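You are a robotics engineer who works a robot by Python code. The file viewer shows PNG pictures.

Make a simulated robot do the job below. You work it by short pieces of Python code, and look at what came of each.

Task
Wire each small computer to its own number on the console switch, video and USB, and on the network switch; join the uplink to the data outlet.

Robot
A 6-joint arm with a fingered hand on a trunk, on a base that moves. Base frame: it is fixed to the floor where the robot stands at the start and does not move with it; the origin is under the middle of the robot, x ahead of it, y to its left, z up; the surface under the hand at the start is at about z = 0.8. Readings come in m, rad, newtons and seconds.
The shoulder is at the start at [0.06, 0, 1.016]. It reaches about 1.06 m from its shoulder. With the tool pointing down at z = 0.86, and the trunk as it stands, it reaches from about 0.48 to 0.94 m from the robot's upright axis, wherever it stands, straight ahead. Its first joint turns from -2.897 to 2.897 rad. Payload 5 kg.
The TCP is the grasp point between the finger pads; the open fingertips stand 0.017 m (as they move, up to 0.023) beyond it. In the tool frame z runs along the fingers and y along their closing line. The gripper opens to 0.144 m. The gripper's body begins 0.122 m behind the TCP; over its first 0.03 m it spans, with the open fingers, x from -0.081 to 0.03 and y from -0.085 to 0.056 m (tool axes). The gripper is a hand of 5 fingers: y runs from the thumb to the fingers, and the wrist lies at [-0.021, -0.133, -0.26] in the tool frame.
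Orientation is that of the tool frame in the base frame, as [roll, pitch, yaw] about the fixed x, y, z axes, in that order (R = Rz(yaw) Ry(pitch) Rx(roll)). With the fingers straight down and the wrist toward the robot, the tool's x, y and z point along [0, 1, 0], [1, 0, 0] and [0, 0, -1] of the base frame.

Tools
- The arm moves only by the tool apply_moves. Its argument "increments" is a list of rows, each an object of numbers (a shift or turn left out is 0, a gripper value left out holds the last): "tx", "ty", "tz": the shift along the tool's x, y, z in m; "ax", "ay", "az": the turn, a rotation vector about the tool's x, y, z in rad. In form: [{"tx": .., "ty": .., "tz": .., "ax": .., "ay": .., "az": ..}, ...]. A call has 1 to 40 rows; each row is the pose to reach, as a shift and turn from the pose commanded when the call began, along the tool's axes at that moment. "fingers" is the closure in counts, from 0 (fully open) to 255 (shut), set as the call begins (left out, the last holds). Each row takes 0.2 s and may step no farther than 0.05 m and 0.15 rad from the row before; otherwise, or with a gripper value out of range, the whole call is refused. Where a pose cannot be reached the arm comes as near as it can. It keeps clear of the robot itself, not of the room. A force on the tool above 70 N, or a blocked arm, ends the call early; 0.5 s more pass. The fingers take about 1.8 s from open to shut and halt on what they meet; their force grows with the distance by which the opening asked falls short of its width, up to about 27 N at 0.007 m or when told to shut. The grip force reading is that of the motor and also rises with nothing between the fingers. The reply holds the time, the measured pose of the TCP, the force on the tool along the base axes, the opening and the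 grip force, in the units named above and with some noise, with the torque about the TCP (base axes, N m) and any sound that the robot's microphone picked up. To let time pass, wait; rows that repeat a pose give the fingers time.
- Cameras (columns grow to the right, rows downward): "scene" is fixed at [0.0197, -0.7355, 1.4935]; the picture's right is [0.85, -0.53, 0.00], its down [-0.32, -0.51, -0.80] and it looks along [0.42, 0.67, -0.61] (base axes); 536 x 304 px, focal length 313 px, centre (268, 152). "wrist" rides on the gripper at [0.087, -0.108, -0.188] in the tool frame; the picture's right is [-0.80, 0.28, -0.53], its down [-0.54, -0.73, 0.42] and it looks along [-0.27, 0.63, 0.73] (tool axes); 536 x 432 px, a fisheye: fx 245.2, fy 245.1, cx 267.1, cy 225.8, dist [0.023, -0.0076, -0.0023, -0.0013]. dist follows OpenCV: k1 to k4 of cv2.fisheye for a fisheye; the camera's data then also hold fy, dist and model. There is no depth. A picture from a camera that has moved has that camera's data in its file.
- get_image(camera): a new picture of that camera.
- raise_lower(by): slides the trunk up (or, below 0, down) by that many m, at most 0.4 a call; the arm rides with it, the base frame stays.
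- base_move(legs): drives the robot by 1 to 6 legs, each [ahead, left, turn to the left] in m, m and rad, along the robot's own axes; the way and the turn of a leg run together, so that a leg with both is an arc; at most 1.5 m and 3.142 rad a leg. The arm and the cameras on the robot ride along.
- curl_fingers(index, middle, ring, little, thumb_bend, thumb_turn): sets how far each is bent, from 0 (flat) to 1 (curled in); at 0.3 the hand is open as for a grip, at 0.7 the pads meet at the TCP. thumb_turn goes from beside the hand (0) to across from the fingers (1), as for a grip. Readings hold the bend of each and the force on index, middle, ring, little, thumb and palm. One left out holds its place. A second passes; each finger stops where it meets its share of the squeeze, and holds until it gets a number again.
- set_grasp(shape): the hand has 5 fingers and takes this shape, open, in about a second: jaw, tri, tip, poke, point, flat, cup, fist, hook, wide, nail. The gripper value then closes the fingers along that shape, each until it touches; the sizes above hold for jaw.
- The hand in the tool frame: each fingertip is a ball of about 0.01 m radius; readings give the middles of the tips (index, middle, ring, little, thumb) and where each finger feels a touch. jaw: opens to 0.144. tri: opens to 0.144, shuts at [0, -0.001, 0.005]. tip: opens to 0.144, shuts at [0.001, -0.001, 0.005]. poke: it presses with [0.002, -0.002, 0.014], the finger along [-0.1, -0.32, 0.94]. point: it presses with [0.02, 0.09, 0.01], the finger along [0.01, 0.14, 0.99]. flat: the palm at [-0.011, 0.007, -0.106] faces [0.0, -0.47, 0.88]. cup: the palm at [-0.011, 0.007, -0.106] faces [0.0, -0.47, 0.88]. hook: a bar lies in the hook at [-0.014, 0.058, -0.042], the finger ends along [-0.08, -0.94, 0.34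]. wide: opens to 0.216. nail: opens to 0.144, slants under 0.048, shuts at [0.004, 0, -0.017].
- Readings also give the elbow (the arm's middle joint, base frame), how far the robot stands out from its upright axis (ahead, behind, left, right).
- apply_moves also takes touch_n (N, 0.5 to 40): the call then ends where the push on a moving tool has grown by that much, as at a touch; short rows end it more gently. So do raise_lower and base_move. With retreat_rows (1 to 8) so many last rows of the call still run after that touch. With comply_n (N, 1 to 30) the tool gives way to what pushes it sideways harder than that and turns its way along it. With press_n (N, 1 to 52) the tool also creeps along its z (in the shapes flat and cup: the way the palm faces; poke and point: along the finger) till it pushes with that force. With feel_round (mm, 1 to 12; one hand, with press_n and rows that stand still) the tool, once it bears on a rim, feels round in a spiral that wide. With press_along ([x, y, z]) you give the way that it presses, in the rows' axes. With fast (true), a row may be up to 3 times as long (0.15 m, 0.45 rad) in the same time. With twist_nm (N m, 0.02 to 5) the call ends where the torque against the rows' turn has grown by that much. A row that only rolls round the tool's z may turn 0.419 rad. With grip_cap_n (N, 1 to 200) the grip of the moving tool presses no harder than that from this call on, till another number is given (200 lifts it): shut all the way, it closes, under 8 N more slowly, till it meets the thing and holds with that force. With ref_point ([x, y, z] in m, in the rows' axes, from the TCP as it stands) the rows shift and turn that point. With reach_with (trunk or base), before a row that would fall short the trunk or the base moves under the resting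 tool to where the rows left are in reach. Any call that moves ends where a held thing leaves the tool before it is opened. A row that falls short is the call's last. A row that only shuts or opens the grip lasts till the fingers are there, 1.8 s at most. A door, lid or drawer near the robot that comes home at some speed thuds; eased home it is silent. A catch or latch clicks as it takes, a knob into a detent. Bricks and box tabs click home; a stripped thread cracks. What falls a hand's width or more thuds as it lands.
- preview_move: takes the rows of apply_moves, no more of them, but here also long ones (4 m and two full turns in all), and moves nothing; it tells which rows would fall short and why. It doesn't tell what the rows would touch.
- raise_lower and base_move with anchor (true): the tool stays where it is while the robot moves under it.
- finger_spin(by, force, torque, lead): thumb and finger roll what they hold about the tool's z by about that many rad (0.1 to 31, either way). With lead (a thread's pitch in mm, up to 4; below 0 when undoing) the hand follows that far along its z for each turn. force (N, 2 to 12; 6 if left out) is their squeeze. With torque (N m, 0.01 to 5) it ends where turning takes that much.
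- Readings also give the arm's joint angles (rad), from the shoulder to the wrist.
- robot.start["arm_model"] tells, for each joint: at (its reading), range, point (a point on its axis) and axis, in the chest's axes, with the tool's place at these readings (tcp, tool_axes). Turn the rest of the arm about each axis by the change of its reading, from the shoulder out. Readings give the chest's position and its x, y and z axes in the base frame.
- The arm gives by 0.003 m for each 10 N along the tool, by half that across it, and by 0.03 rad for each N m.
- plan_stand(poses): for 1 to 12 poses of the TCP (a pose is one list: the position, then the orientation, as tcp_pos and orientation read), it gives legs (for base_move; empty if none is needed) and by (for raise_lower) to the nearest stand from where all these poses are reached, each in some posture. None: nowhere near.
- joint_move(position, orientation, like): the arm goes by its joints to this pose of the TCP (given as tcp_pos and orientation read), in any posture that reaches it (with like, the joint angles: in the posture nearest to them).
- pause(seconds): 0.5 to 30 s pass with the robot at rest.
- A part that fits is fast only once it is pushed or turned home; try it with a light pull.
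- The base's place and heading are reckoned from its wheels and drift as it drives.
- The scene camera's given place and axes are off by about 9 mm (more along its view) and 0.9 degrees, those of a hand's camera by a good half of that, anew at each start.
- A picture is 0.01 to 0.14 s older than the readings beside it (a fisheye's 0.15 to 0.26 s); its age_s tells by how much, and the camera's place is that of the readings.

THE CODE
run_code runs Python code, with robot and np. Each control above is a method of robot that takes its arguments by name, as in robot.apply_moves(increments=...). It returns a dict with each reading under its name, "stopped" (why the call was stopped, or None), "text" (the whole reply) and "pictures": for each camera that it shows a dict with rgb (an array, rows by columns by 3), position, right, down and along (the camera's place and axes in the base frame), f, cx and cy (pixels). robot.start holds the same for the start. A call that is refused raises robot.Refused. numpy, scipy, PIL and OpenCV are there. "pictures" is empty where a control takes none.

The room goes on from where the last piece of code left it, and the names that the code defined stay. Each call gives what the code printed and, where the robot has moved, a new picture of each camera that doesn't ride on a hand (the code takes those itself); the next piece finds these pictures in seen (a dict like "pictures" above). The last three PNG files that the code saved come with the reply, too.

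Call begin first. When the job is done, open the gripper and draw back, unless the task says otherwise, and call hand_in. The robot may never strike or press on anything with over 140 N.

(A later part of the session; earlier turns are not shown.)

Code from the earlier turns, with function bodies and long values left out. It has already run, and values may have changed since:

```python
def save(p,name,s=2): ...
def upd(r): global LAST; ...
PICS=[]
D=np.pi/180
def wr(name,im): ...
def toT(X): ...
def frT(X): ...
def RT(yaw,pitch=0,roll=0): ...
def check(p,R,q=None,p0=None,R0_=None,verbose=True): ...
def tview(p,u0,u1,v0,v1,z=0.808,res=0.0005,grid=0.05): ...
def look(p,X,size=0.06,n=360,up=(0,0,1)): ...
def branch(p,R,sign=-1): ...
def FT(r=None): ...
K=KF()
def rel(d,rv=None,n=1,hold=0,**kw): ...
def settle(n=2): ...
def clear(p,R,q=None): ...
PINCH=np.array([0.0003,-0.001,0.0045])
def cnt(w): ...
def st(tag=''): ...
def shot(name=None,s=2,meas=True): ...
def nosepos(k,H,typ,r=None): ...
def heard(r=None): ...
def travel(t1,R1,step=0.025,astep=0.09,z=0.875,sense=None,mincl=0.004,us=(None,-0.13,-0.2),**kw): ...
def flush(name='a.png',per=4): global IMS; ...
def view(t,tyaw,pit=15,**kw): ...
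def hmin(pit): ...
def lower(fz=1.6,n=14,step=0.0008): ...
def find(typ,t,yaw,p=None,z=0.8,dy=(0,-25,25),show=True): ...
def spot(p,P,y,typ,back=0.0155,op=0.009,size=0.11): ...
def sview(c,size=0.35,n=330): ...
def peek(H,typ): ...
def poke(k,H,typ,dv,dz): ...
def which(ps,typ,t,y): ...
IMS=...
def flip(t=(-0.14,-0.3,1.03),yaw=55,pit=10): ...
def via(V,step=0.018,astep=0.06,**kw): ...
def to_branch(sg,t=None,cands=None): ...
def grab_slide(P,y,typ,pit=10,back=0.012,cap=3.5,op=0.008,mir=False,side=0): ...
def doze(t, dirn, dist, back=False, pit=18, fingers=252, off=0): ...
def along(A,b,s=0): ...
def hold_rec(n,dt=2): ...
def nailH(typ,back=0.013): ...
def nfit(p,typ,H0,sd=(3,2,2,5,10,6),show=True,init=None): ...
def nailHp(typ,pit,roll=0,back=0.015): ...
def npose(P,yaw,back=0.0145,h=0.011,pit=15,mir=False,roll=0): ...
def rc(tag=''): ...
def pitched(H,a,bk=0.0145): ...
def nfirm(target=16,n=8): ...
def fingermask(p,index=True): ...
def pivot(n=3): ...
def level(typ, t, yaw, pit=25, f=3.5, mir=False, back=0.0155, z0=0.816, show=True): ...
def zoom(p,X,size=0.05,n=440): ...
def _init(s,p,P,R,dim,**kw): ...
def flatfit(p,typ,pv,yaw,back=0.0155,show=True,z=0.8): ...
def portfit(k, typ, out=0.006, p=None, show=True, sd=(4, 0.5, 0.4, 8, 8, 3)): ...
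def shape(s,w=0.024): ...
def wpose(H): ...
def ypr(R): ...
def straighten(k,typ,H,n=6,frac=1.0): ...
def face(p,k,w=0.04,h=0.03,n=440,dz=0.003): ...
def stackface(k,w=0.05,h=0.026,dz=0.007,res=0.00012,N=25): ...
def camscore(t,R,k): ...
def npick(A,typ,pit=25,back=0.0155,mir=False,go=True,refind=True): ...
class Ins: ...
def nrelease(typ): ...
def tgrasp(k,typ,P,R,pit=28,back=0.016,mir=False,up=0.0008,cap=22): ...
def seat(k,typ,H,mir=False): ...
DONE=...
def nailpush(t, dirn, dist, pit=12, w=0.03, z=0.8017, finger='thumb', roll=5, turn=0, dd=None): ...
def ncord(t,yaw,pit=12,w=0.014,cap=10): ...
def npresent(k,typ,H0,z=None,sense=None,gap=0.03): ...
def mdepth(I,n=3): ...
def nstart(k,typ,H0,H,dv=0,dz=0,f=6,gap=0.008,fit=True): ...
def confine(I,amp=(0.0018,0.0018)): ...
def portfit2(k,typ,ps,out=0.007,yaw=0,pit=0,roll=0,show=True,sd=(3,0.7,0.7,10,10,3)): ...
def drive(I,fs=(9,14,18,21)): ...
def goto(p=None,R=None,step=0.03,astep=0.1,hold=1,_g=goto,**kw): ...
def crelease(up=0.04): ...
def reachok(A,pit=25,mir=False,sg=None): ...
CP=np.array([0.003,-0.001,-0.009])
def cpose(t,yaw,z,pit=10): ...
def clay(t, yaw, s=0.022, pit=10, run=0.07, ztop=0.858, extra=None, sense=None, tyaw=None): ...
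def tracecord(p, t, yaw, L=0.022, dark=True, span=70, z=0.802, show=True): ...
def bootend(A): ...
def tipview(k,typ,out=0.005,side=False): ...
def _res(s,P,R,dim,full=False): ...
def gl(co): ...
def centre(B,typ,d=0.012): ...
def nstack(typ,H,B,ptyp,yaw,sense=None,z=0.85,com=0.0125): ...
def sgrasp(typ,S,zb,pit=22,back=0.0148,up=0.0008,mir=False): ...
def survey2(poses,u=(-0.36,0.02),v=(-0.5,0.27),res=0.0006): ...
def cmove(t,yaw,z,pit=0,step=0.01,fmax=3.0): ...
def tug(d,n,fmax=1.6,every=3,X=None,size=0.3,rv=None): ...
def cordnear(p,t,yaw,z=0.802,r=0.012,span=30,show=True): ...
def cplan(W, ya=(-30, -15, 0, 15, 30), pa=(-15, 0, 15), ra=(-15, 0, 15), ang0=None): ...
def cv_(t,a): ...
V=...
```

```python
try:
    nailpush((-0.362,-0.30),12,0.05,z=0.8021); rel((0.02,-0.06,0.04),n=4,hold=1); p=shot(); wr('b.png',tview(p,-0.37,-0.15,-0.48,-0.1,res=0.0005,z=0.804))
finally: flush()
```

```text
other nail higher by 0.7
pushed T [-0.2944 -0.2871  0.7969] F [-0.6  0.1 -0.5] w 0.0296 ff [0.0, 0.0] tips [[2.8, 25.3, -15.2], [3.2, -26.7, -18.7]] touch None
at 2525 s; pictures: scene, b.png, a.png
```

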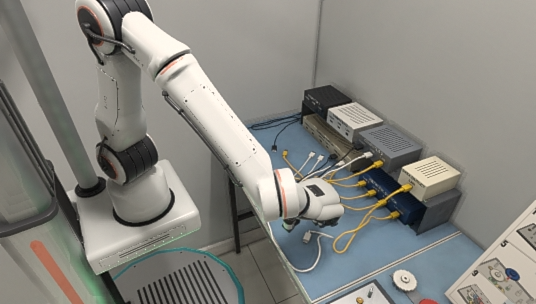

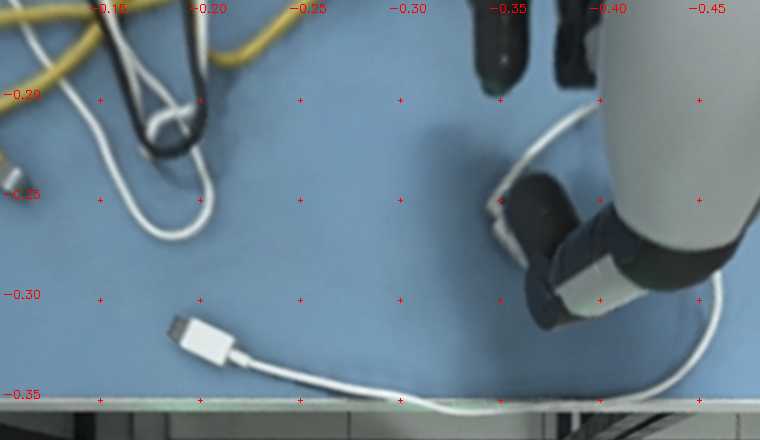

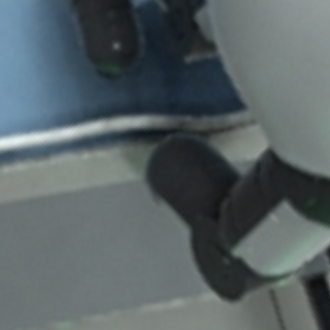

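```python
try:
    shape('tip',0.002); doze((-0.231,-0.130),145,0.058); p=view((-0.25,-0.08),140,12); wr('b.png',tview(p,-0.36,-0.1,-0.25,0.1,res=0.0004,z=0.804))
finally: flush()
```

```text
doze z 0.8185
 T [-0.2767 -0.0969  0.82  ] F [-0.3 -0.1 -0.9] w 0.0001 ff [0.0, 0.0] tips [[2.7, 4.4, 5.6], [0.2, -12.7, 4.8]] touch None
at 2555 s; pictures: scene, b.png
```

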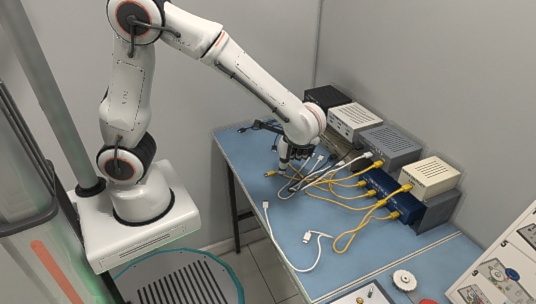

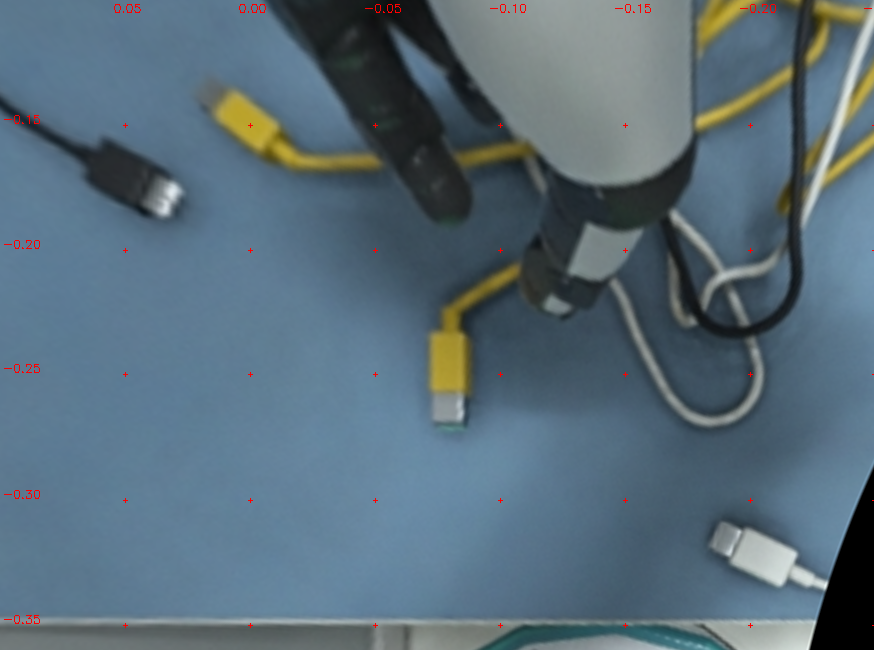

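```python
try:
    Y2=find('L',(-0.257,-0.08),180,p); assert reachok(Y2,25); H0=npick(Y2,'L'); rel((0,0,0.014),n=3,hold=1); rc('lift'); rel((0.02,0,0.04),n=4,hold=1); rc('lift')
    H=npresent('C2L','L',H0,z=0.92,sense=-1); save(PICS[-1],'b.png')
finally: flush()
```

```text
find L [-0.2584 -0.0816  0.8056] yaw 180.4 [0.14]
reach 25 (array([ 0.37,  0.6 ,  0.  ,  1.77,  0.03,  1.66, -2.44]), np.float64(0.56), {'table': 0.001, 'dev': 0.048, 'wall': 0.28, 'back': 0.172})
find L [-0.2584 -0.0815  0.8056] yaw 179.9 [0.06]
ball h 10.9
down w 0.0265 ff 2.6 2.2 F [-0.8 -0.6  4.5] [[-5.3, -7.4, 9.1], [-6.1, 3.3, 10.2]] [[2.6, 22.9, -16.5], [2.7, -24.1, -18.1]]
shut w 0.0082 ff 16.5 18.9 F [ 0.4 -0.9  3. ] [[-2.9, -6.4, 3.9], [-2.6, 8.3, 4.5]] [[5.8, 13.1, -16.2], [4.3, -17.3, -18.1]]
  nose [26.9 -3.7 -1. ] roll -0.1 yaw 3.5 pitch 25.0 contacts in plug [[-15.7, -8.0, 2.6], [-16.2, 5.6, 3.1]]
lift w 0.0069 ff 7.9 7.8 F [-0.7 -0.2  0.5] [[0.5, -6.9, 0.5], [-1.2, 8.3, 2.8]] [[3.7, 12.2, -15.6], [4.3, -17.3, -18.1]]
lift w 0.0069 ff 7.9 7.9 F [0.1 0.  0.1] [[0.6, -7.5, 0.6], [-1.7, 8.1, 2.6]] [[3.7, 12.2, -15.6], [4.3, -17.3, -18.1]]
at C2L w 0.0075 ff 8.3 8.5 F [ 0.3  0.2 -0.6] [[-2.2, -8.2, 1.8], [-1.4, 7.7, 1.9]] [[5.2, 12.9, -15.8], [4.3, -17.3, -18.1]]
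  nose [27.1 -2.8 -1. ] roll -1.7 yaw 1.6 pitch 24.7 contacts in plug [[-16.7, -6.4, 1.4], [-16.0, 7.0, 3.6]]
at 2596 s; pictures: scene, b.png, a.png
```

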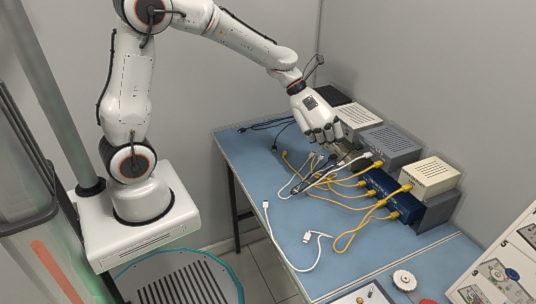

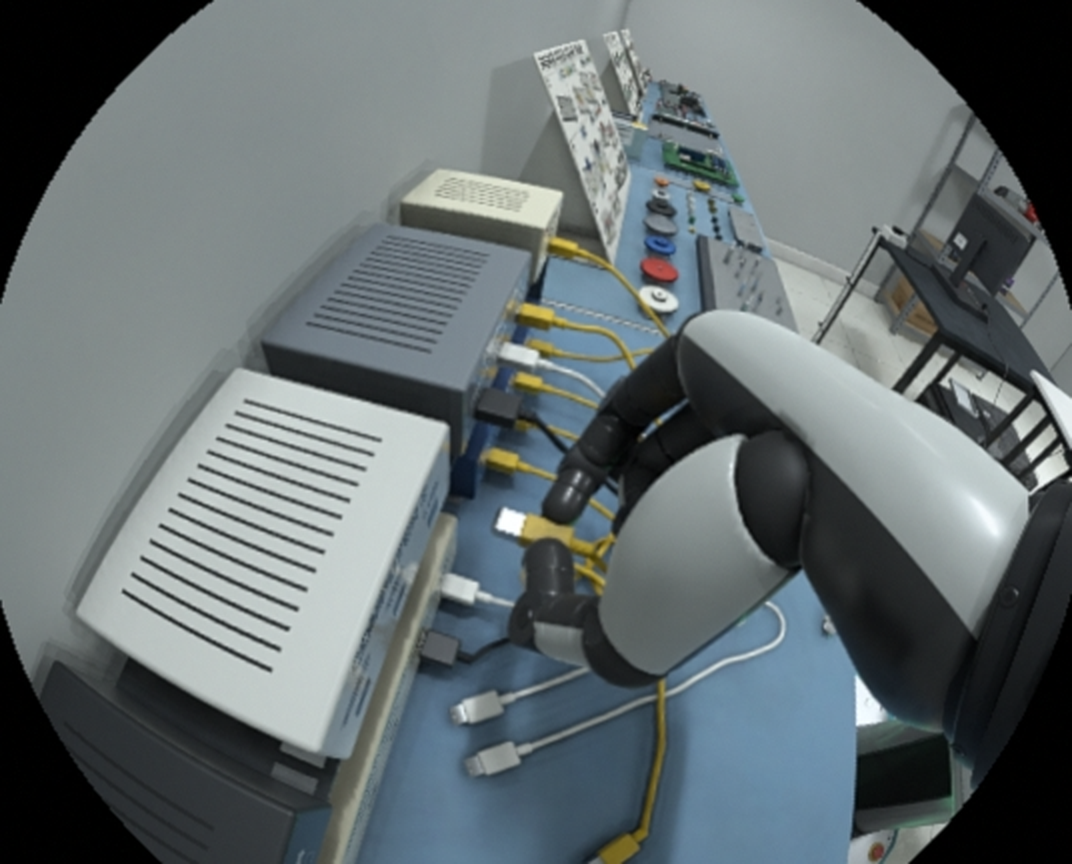

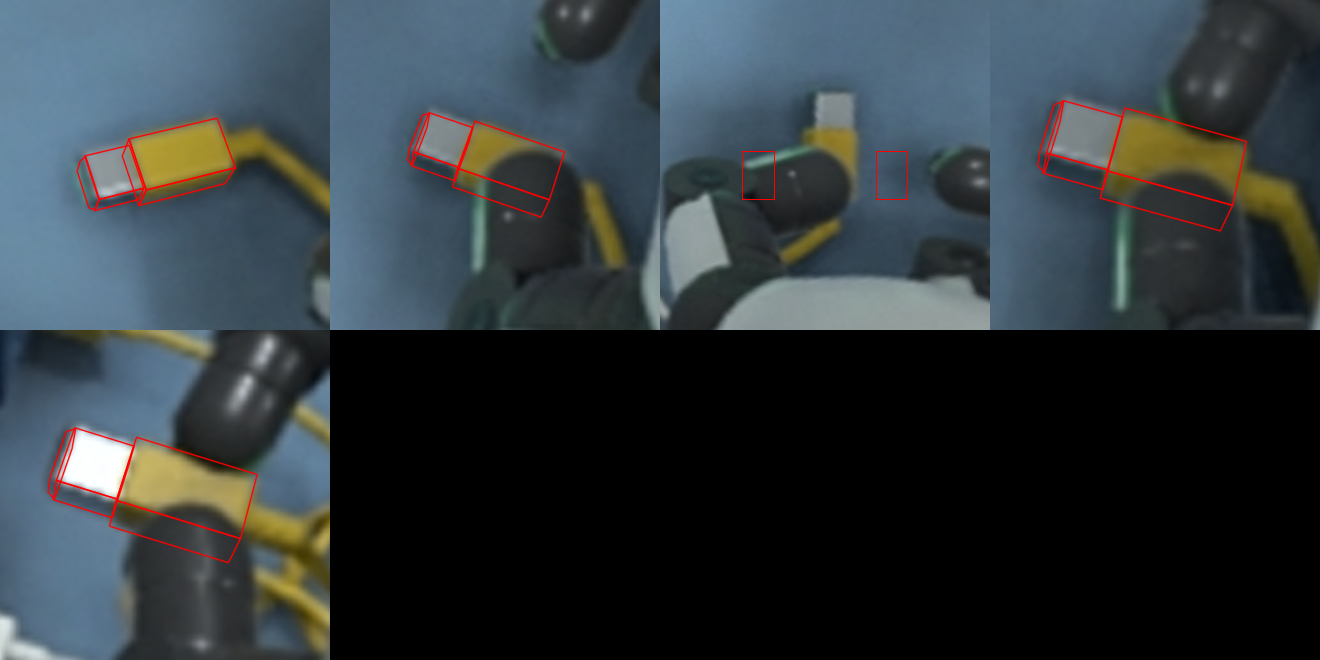

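```python
try:
    I=nstart('C2L','L',H0,H,gap=0.006)
    if I.depth()>2.5:
        I.press(9,step=0.0012); print(np.round(nosepos('C2L',I.H,'L'),1)); peek(I.H,'L'); rc()
finally: flush()
```

```text
nose [27.1 -2.7 -1. ] roll -0.0 yaw 1.9 pitch 24.0 contacts in plug [[-15.3, -7.1, 3.9], [-14.9, 6.9, 4.7]]
 x [-0.5  0.   0. ] a [0. 0. 0.] F [ 0.4  0.3 -0.4] d -0.3 ff 8.2 8.1
 x [0.7 0.  0. ] a [0. 0. 0.] F [ 0.1 -0.1 -0.5] d 0.7 ff 8.4 8.2
 x [1.9 0.  0. ] a [0. 0. 0.] F [-1.  -0.2  0.3] d 1.5 ff 8.4 8.2
 x [3.1 0.  0. ] a [0. 0. 0.] F [-2.7 -0.1  0.2] d 1.9 ff 15.3 15.5
 x [4.3 0.  0. ] a [0. 0. 0.] F [-3.9 -0.1 -0.2] d 2.6 ff 17.2 16.9
 x [5.3 0.  0. ] a [0. 0. 0.] F [-3.1 -0.3  1. ] d 3.9 ff 17.3 17.3
 x [6.5 0.  0.3] a [0. 0. 0.] F [-3.6 -0.5 -0.4] d 4.8 ff 17.2 17.4
 x [7.5 0.  0.3] a [0. 0. 0.] F [-5.2 -0.1 -0.3] d 5.2 ff 16.7 17.0
 x [7.9 0.  0.3] a [0. 0. 0.] F [-4.9 -0.1 -0. ] d 5.7 ff 16.7 17.1
 x [8.4 0.  0.3] a [0. 0. 0.] F [-6.1  0.2 -0.4] d 5.6 ff 16.7 17.1
nose [ 5.5 -0.1 -0.1]
 w 0.0078 ff 16.7 17.1 F [-5.9  0.2  0.2] [[-2.6, -7.1, 3.4], [-1.3, 7.8, 4.6]] [[5.2, 12.9, -15.8], [4.1, -15.6, -18.2]]
 x [9.6 0.  0.3] a [0. 0. 0.] F [-6.5 -0.2 -0.1] d 6.7 ff 16.9 16.8
 x [10.7  0.   0.3] a [0. 0. 0.] F [-8.1  0.3  0.3] d 7.1 ff 17.2 17.6
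 x [11.1  0.   0.3] a [0. 0. 0.] F [-8.6 -0.6  0.2] d 7.3 ff 17.1 17.2
[8.2 1.2 1. ]
 w 0.008 ff 17.2 17.1 F [-8.7  0.   0.1] [[-1.8, -6.8, 1.9], [-1.5, 7.6, 2.9]] [[5.2, 12.9, -15.8], [4.1, -15.6, -18.2]]
at 2611 s; pictures: scene, a.png
```

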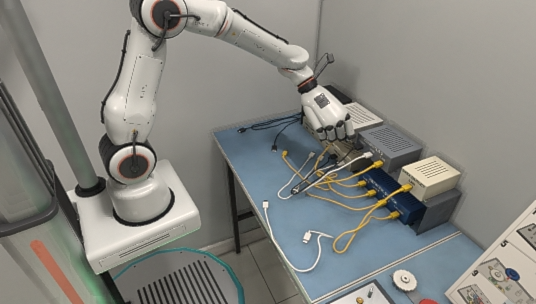

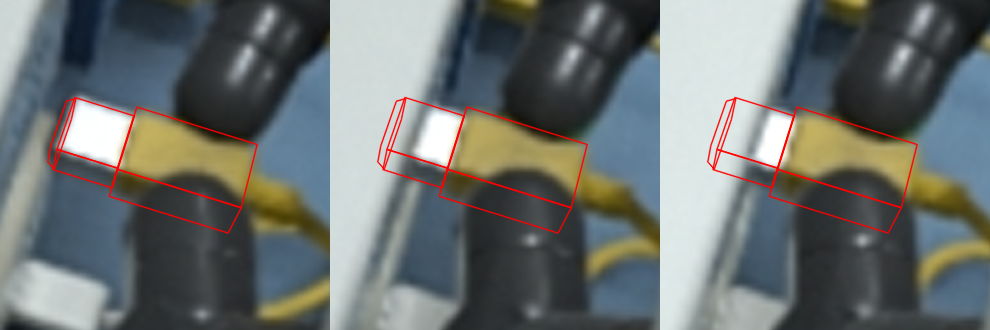

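```python
try:
    if drive(I,(12,15)): peek(I.H,'L'); seat('C2L','L',I.H); DONE.append('C2L')
finally: flush()
```

```text
HEARD ['heard: snap']
drive [12.  -0.3  2.1] x [14.3  0.   0.6] a [0. 0. 0.] F [-8.2  1.   0.5] d 10.6 ff 16.7 17.9
home [12.9  1.   0.2] [-10.3   0.3  -0. ] []
pull [11.3  0.8  0.8] [ 3.1  1.3 -0.2]
portfit C2L gap -0.2 [-0.3  0.1] ypr [-0.8 -0.2 -0.4] [np.float64(0.304)]
at 2625 s; pictures: scene, a.png
```

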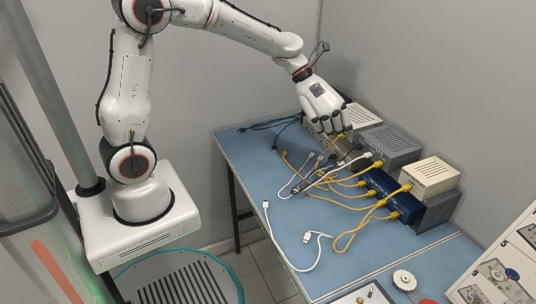

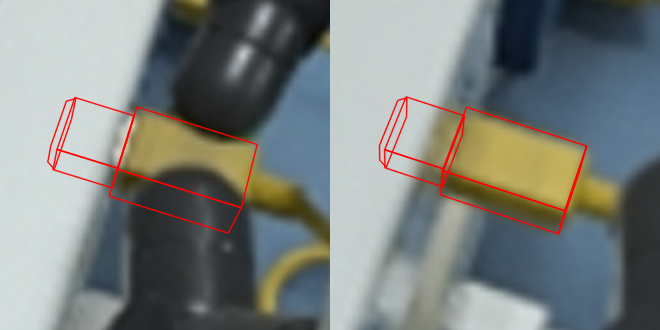

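```python
try:
    rel((-0.05,0.04,0.02),n=3); travel((-0.12,-0.04,0.90),RT(20,5),z=0.97); goto(frT((-0.14,-0.055,0.865)),RT(25,5)); settle(1); p=shot('c.png'); wr('b.png',tview(p,-0.25,0.02,-0.2,0.12,res=0.0004,z=0.804))
    W1a=find('U',(-0.061,-0.049),35,p); W1b=find('U',(-0.042,-0.079),34,p); q,y=tracecord(p,bootend(W1a),W1a[1],L=0.022)
finally: flush()
```

```text
find U [-0.0568 -0.0419  0.804 ] yaw 37.0 [0.17]
find U [-0.0384 -0.0721  0.804 ] yaw 37.7 [0.15]
cord at [-0.1009 -0.0757] heading 33 score 144
at 2632 s; pictures: scene, c.png, b.png, a.png
```

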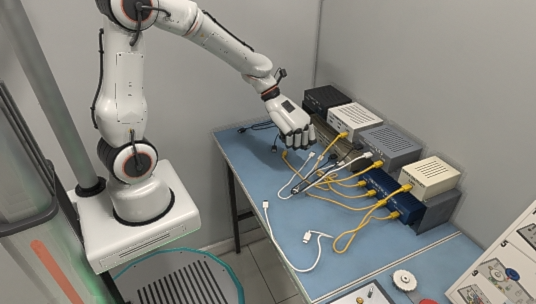

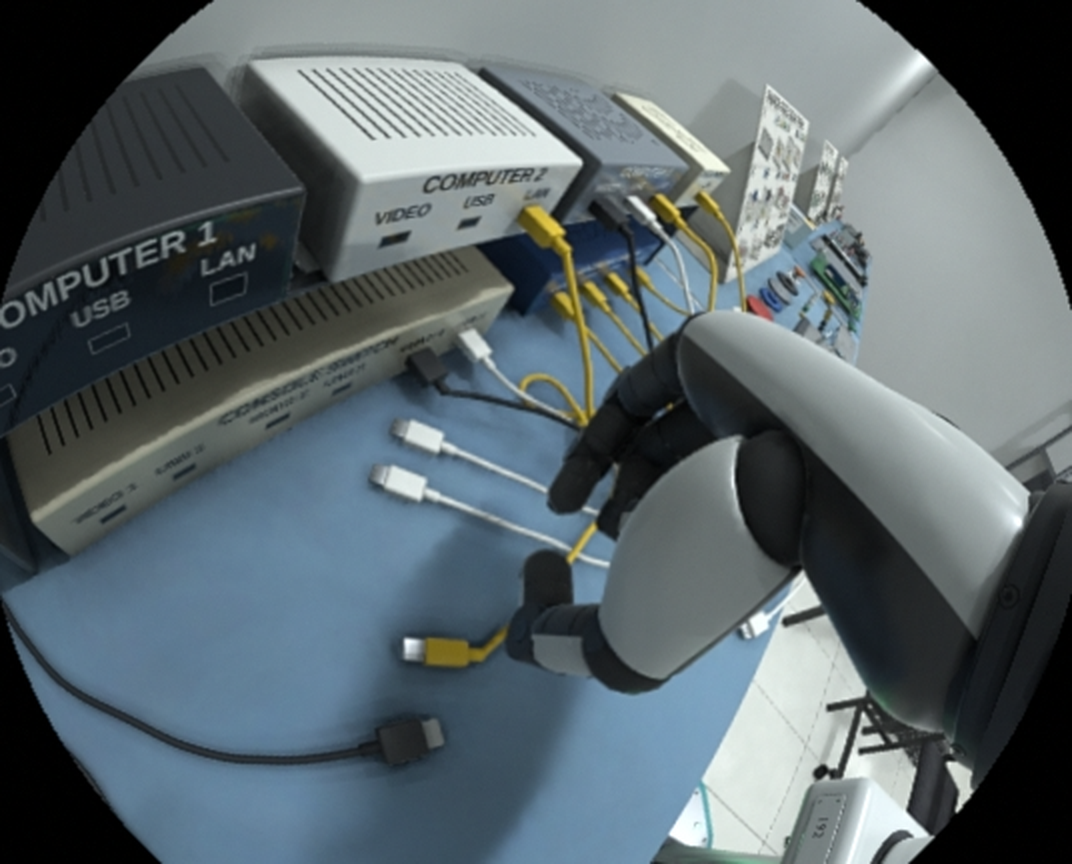

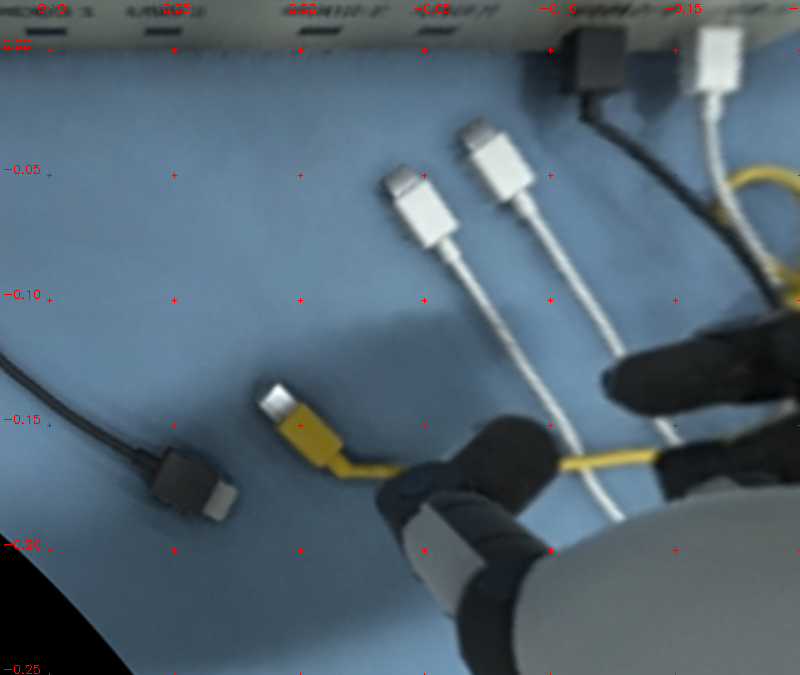

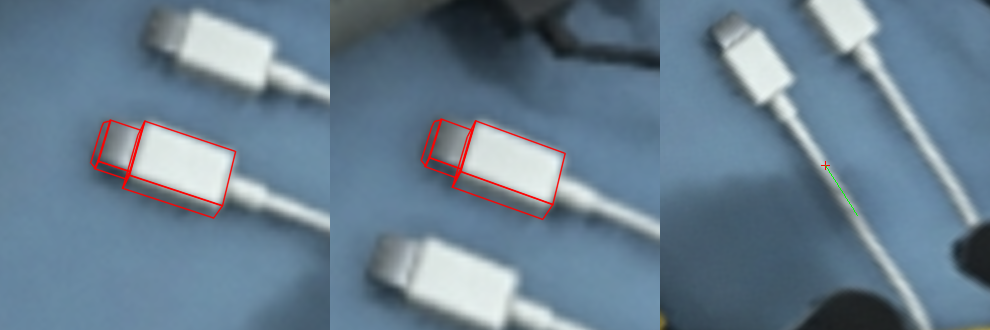

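```python
try:
    ncord(q,y,pit=10); rel((0,0,0.045),n=5,hold=1); clay((-0.07,0.045),48,run=0.05,ztop=0.853)
    goto(frT((-0.125,-0.07,0.86)),RT(30,5),step=0.015); settle(1); p=shot('c.png'); W1b=find('U',(-0.038,-0.072),37,p); q,y=tracecord(p,bootend(W1b),W1b[1],L=0.02); wr('b.png',tview(p,-0.25,0.02,-0.2,0.12,res=0.0004,z=0.804))
finally: flush()
```

```text
ball h 9.9
cord w 0.0001 ff 2.1 1.8 F [-0.6 -0.9  4.4] [[-3.2, -2.9, 10.1], [-5.3, 9.4, 11.2]] [[6.1, 8.0, -16.1], [4.2, -11.4, -17.8]]
cord up w 0.0001 ff 0.1 0.0 F [0.5 0.3 0.7] None [[4.6, 8.2, -14.8], [4.2, -11.4, -17.8]]
find U [-0.036  -0.0738  0.804 ] yaw 26.6 [0.18]
cord at [-0.0812 -0.1018] heading 38 score 150
at 2667 s; pictures: scene, c.png, b.png, a.png
```

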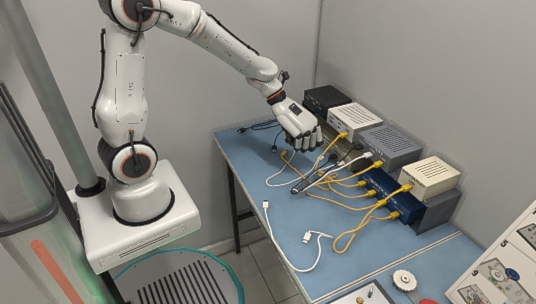

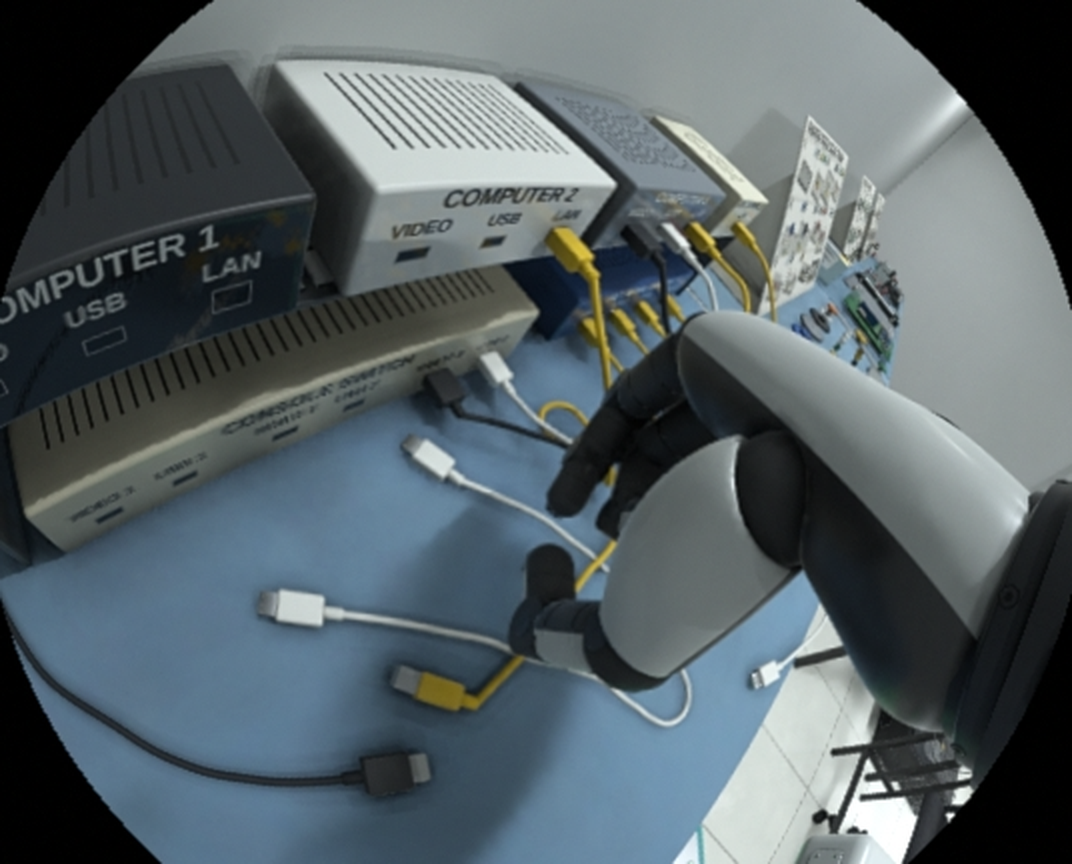

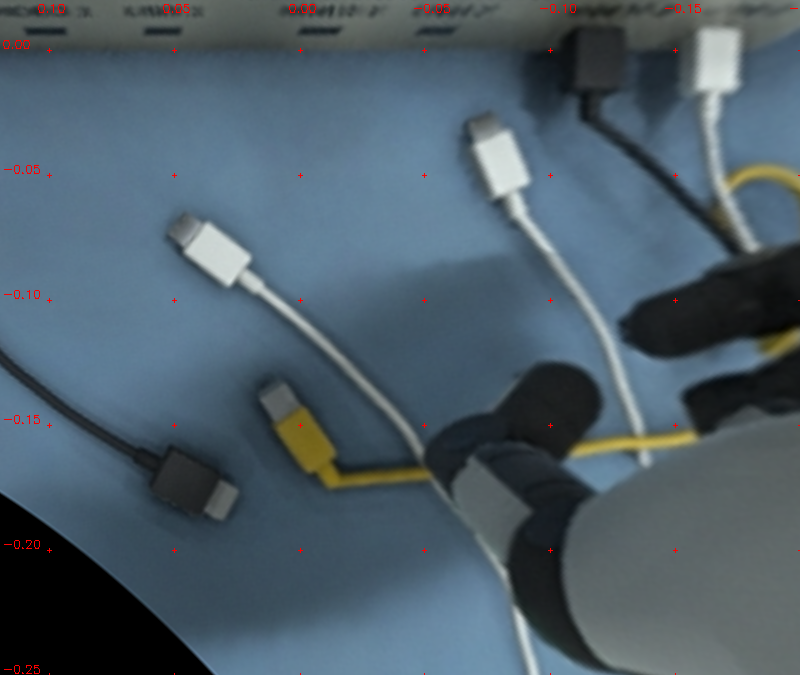

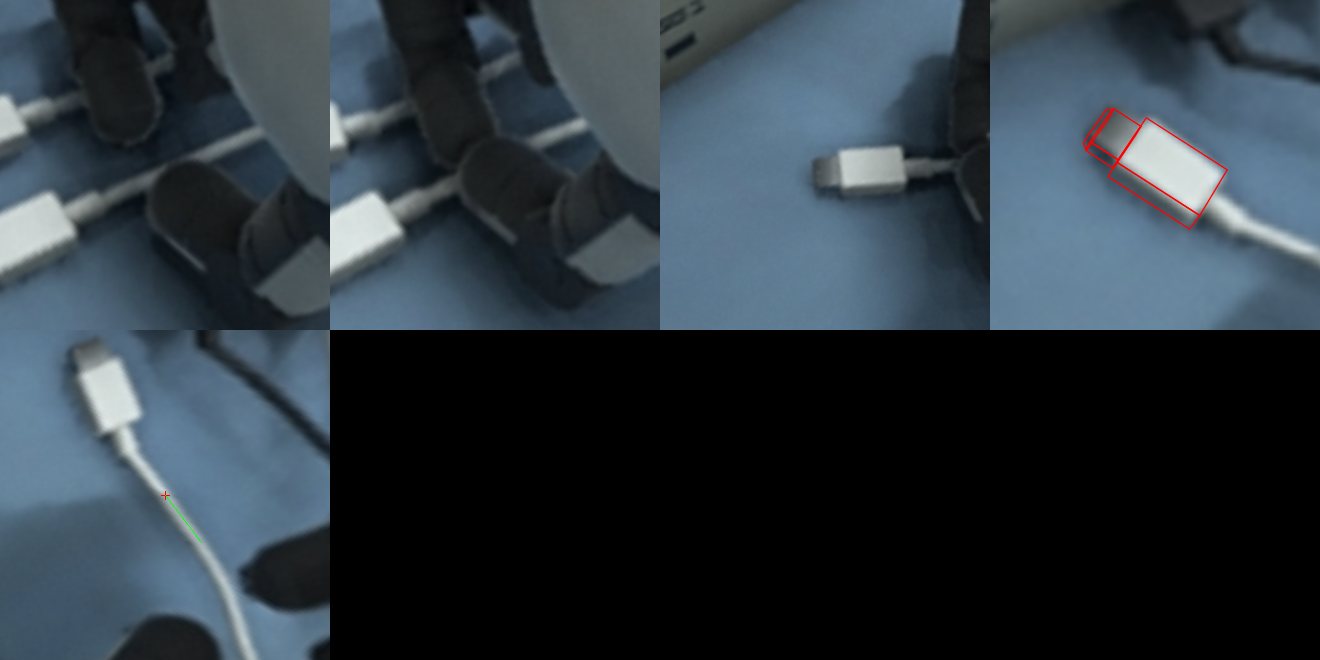

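```python
try:
    ncord(q,y,pit=10); rel((-0.01,0.02,0.02),n=4); rel((0,0.01,0.027),n=4,hold=1); clay((-0.068,-0.03),45,run=0.05,ztop=0.853)
    rel((-0.005,0.0,0.012),hold=1); p=shot('c.png'); A=find('U',(-0.068,-0.03),45,p); spot(p,*A,'U'); reachok(A,20); wr('b.png',tview(p,-0.25,0.02,-0.2,0.12,res=0.0004,z=0.804))
finally: flush()
```

```text
ball h 18.4
cord w 0.0 ff 0.1 0.1 F [-0.3  0.3  2.6] None [[6.6, 6.9, -15.2], [3.9, -8.6, -16.7]]
cord up w 0.0 ff 0.1 0.0 F [-0.3 -0.2  0.9] None [[6.6, 6.9, -15.2], [3.9, -8.6, -16.7]]
find U [-0.0613 -0.0347  0.804 ] yaw 37.8 [0.02]
reach 20 (array([-0.06,  0.31,  0.  ,  2.21, -1.65,  0.49,  2.47]), np.float64(0.36), {'table': 0.0, 'dev': 0.036, 'wall': 0.181, 'back': 0.169})
at 2699 s; pictures: scene, c.png, b.png, a.png
```

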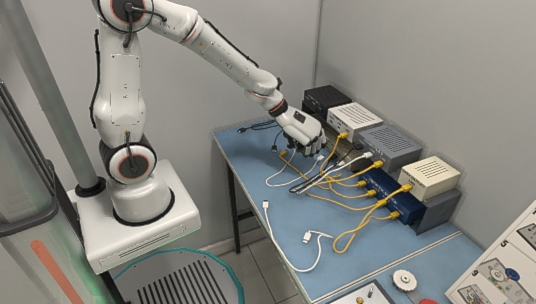

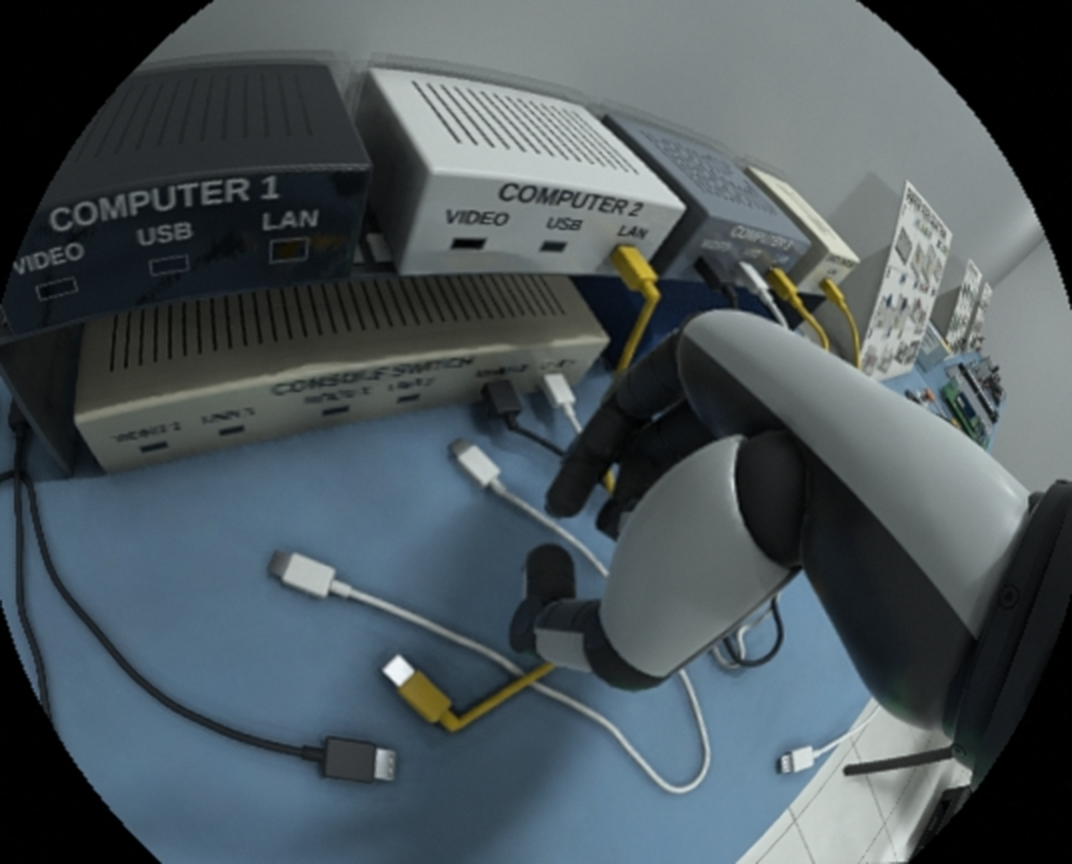

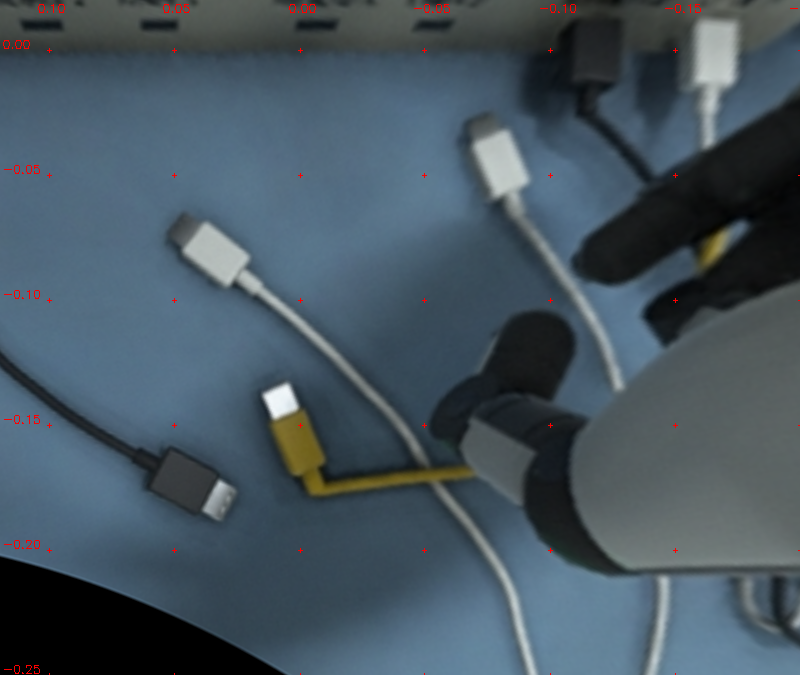

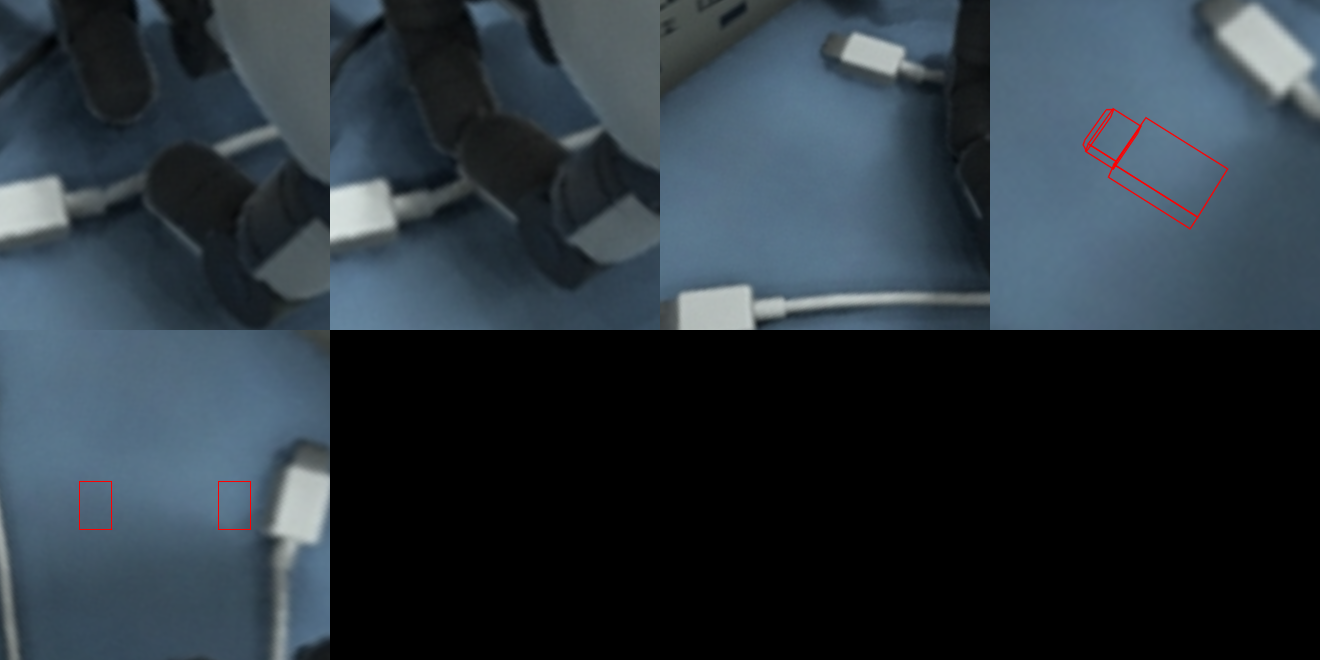

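```python
def tsweep(t,tyaw,dirn,dist,pit=20,z=None):
    R=RT(tyaw,pit); c=frT((t[0],t[1],0.8+hmin(pit)))-R@PINCH; q,m,j,e,cl=check(c+[0,0,0.03],R,verbose=False)
    travel(toT(c+[0,0,0.035]),R,z=max(0.86,K.p[2]),fingers=252,grip_cap_n=5); settle(1); goto(c+[0,0,0.005],R,step=0.006,touch_n=4); lower(); print('h %.1f'%((K.p-c)[2]*1e3+FT()[2]/2.2)); rel((0,0,0.0016))
    IMS.append(look(shot(),frT((t[0],t[1],0.805)),0.12,330)); d=np.array([np.cos(dirn*D),np.sin(dirn*D),0]); rel(d*dist,n=int(dist/0.005)+1,touch_n=6,hold=1); st(); rel(-d*0.004); rel((0,0,0.04),n=3)
try:
    goto(frT((-0.14,-0.04,0.875)),RT(10,10),step=0.015); shape('tip',0.002)
    R=RT(-55,22); c=frT((-0.092,-0.124,0.814))-R@PINCH; q=branch(c,R,1); print(np.round(q,2),clear(c,R,q))
    travel((-0.13,-0.05,0.875),RT(-55,22),z=0.875); tsweep((-0.092,-0.124),-55,105,0.075,pit=22)
    goto(frT((-0.125,-0.03,0.86)),RT(0,5),step=0.015,fingers=cnt(0.03)); settle(1); p=shot('c.png'); wr('b.png',tview(p,-0.25,0.02,-0.2,0.12,res=0.0004,z=0.804))
finally: flush()
```

```text
[-0.09  0.69  0.    1.51 -1.09  1.79  2.51] {'table': np.float64(0.004), 'dev': np.float64(0.018), 'wall': np.float64(0.143), 'back': np.float64(0.103)}
h 0.7
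 T [-0.1138 -0.0508  0.8188] F [-0.6 -0.4 -0.1] w 0.0002 ff [0.0, 0.1] tips [[2.2, 6.1, 5.9], [0.7, -10.0, 4.5]] touch None
at 2739 s; pictures: scene, c.png, b.png, a.png
```

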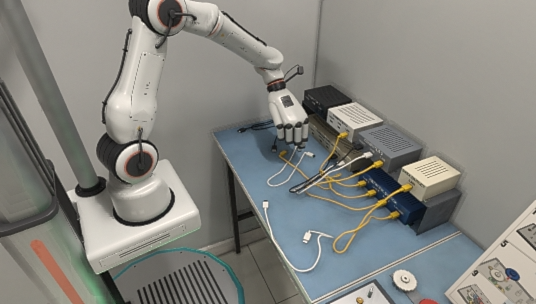

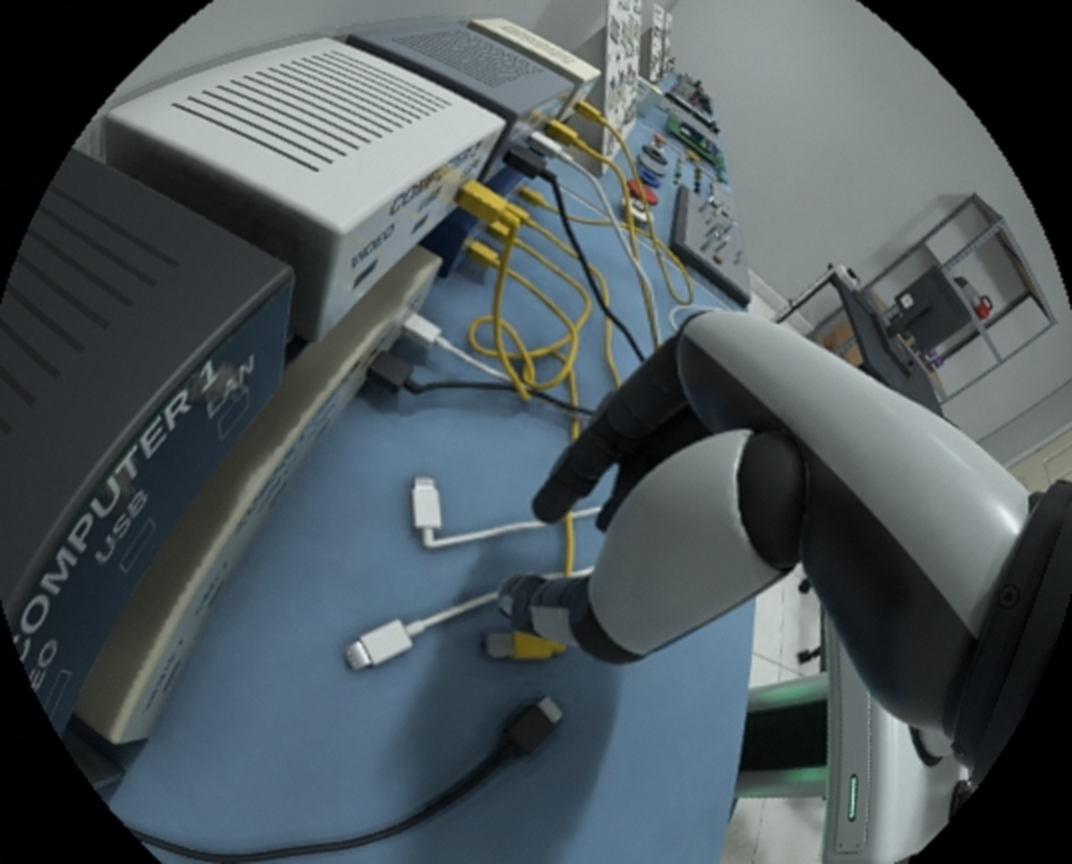

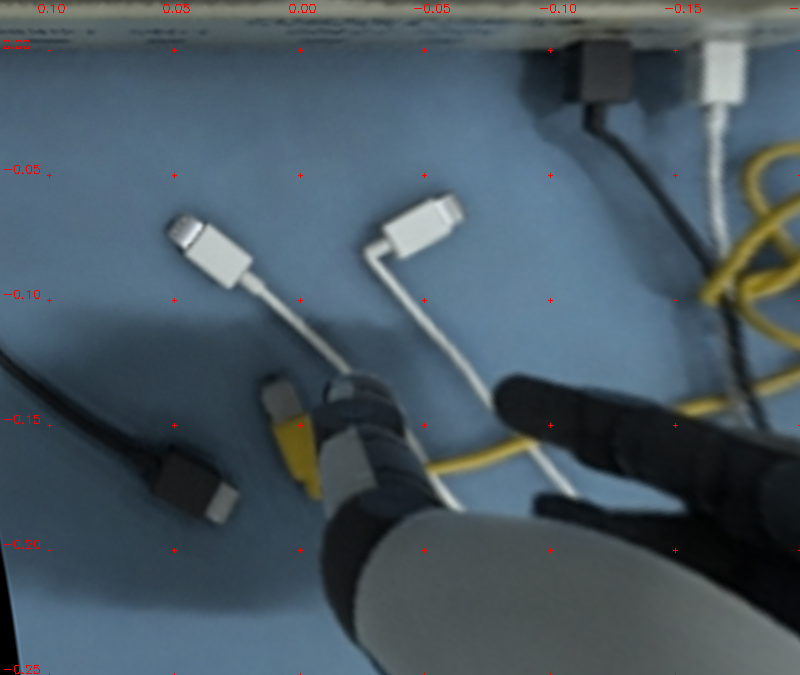

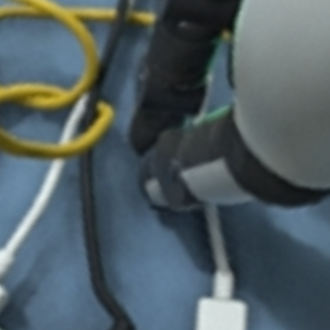

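```python
import inspect
try:
    travel((-0.2,-0.06,0.93),RT(0,5),z=0.9)
    p=shot('a.png'); wr('b.png',tview(PICS[-1],-0.36,0.1,-0.3,0.27,res=0.0006,z=0.805))
finally: flush()
```

```text
at 2741 s; pictures: scene, a.png, b.png
```

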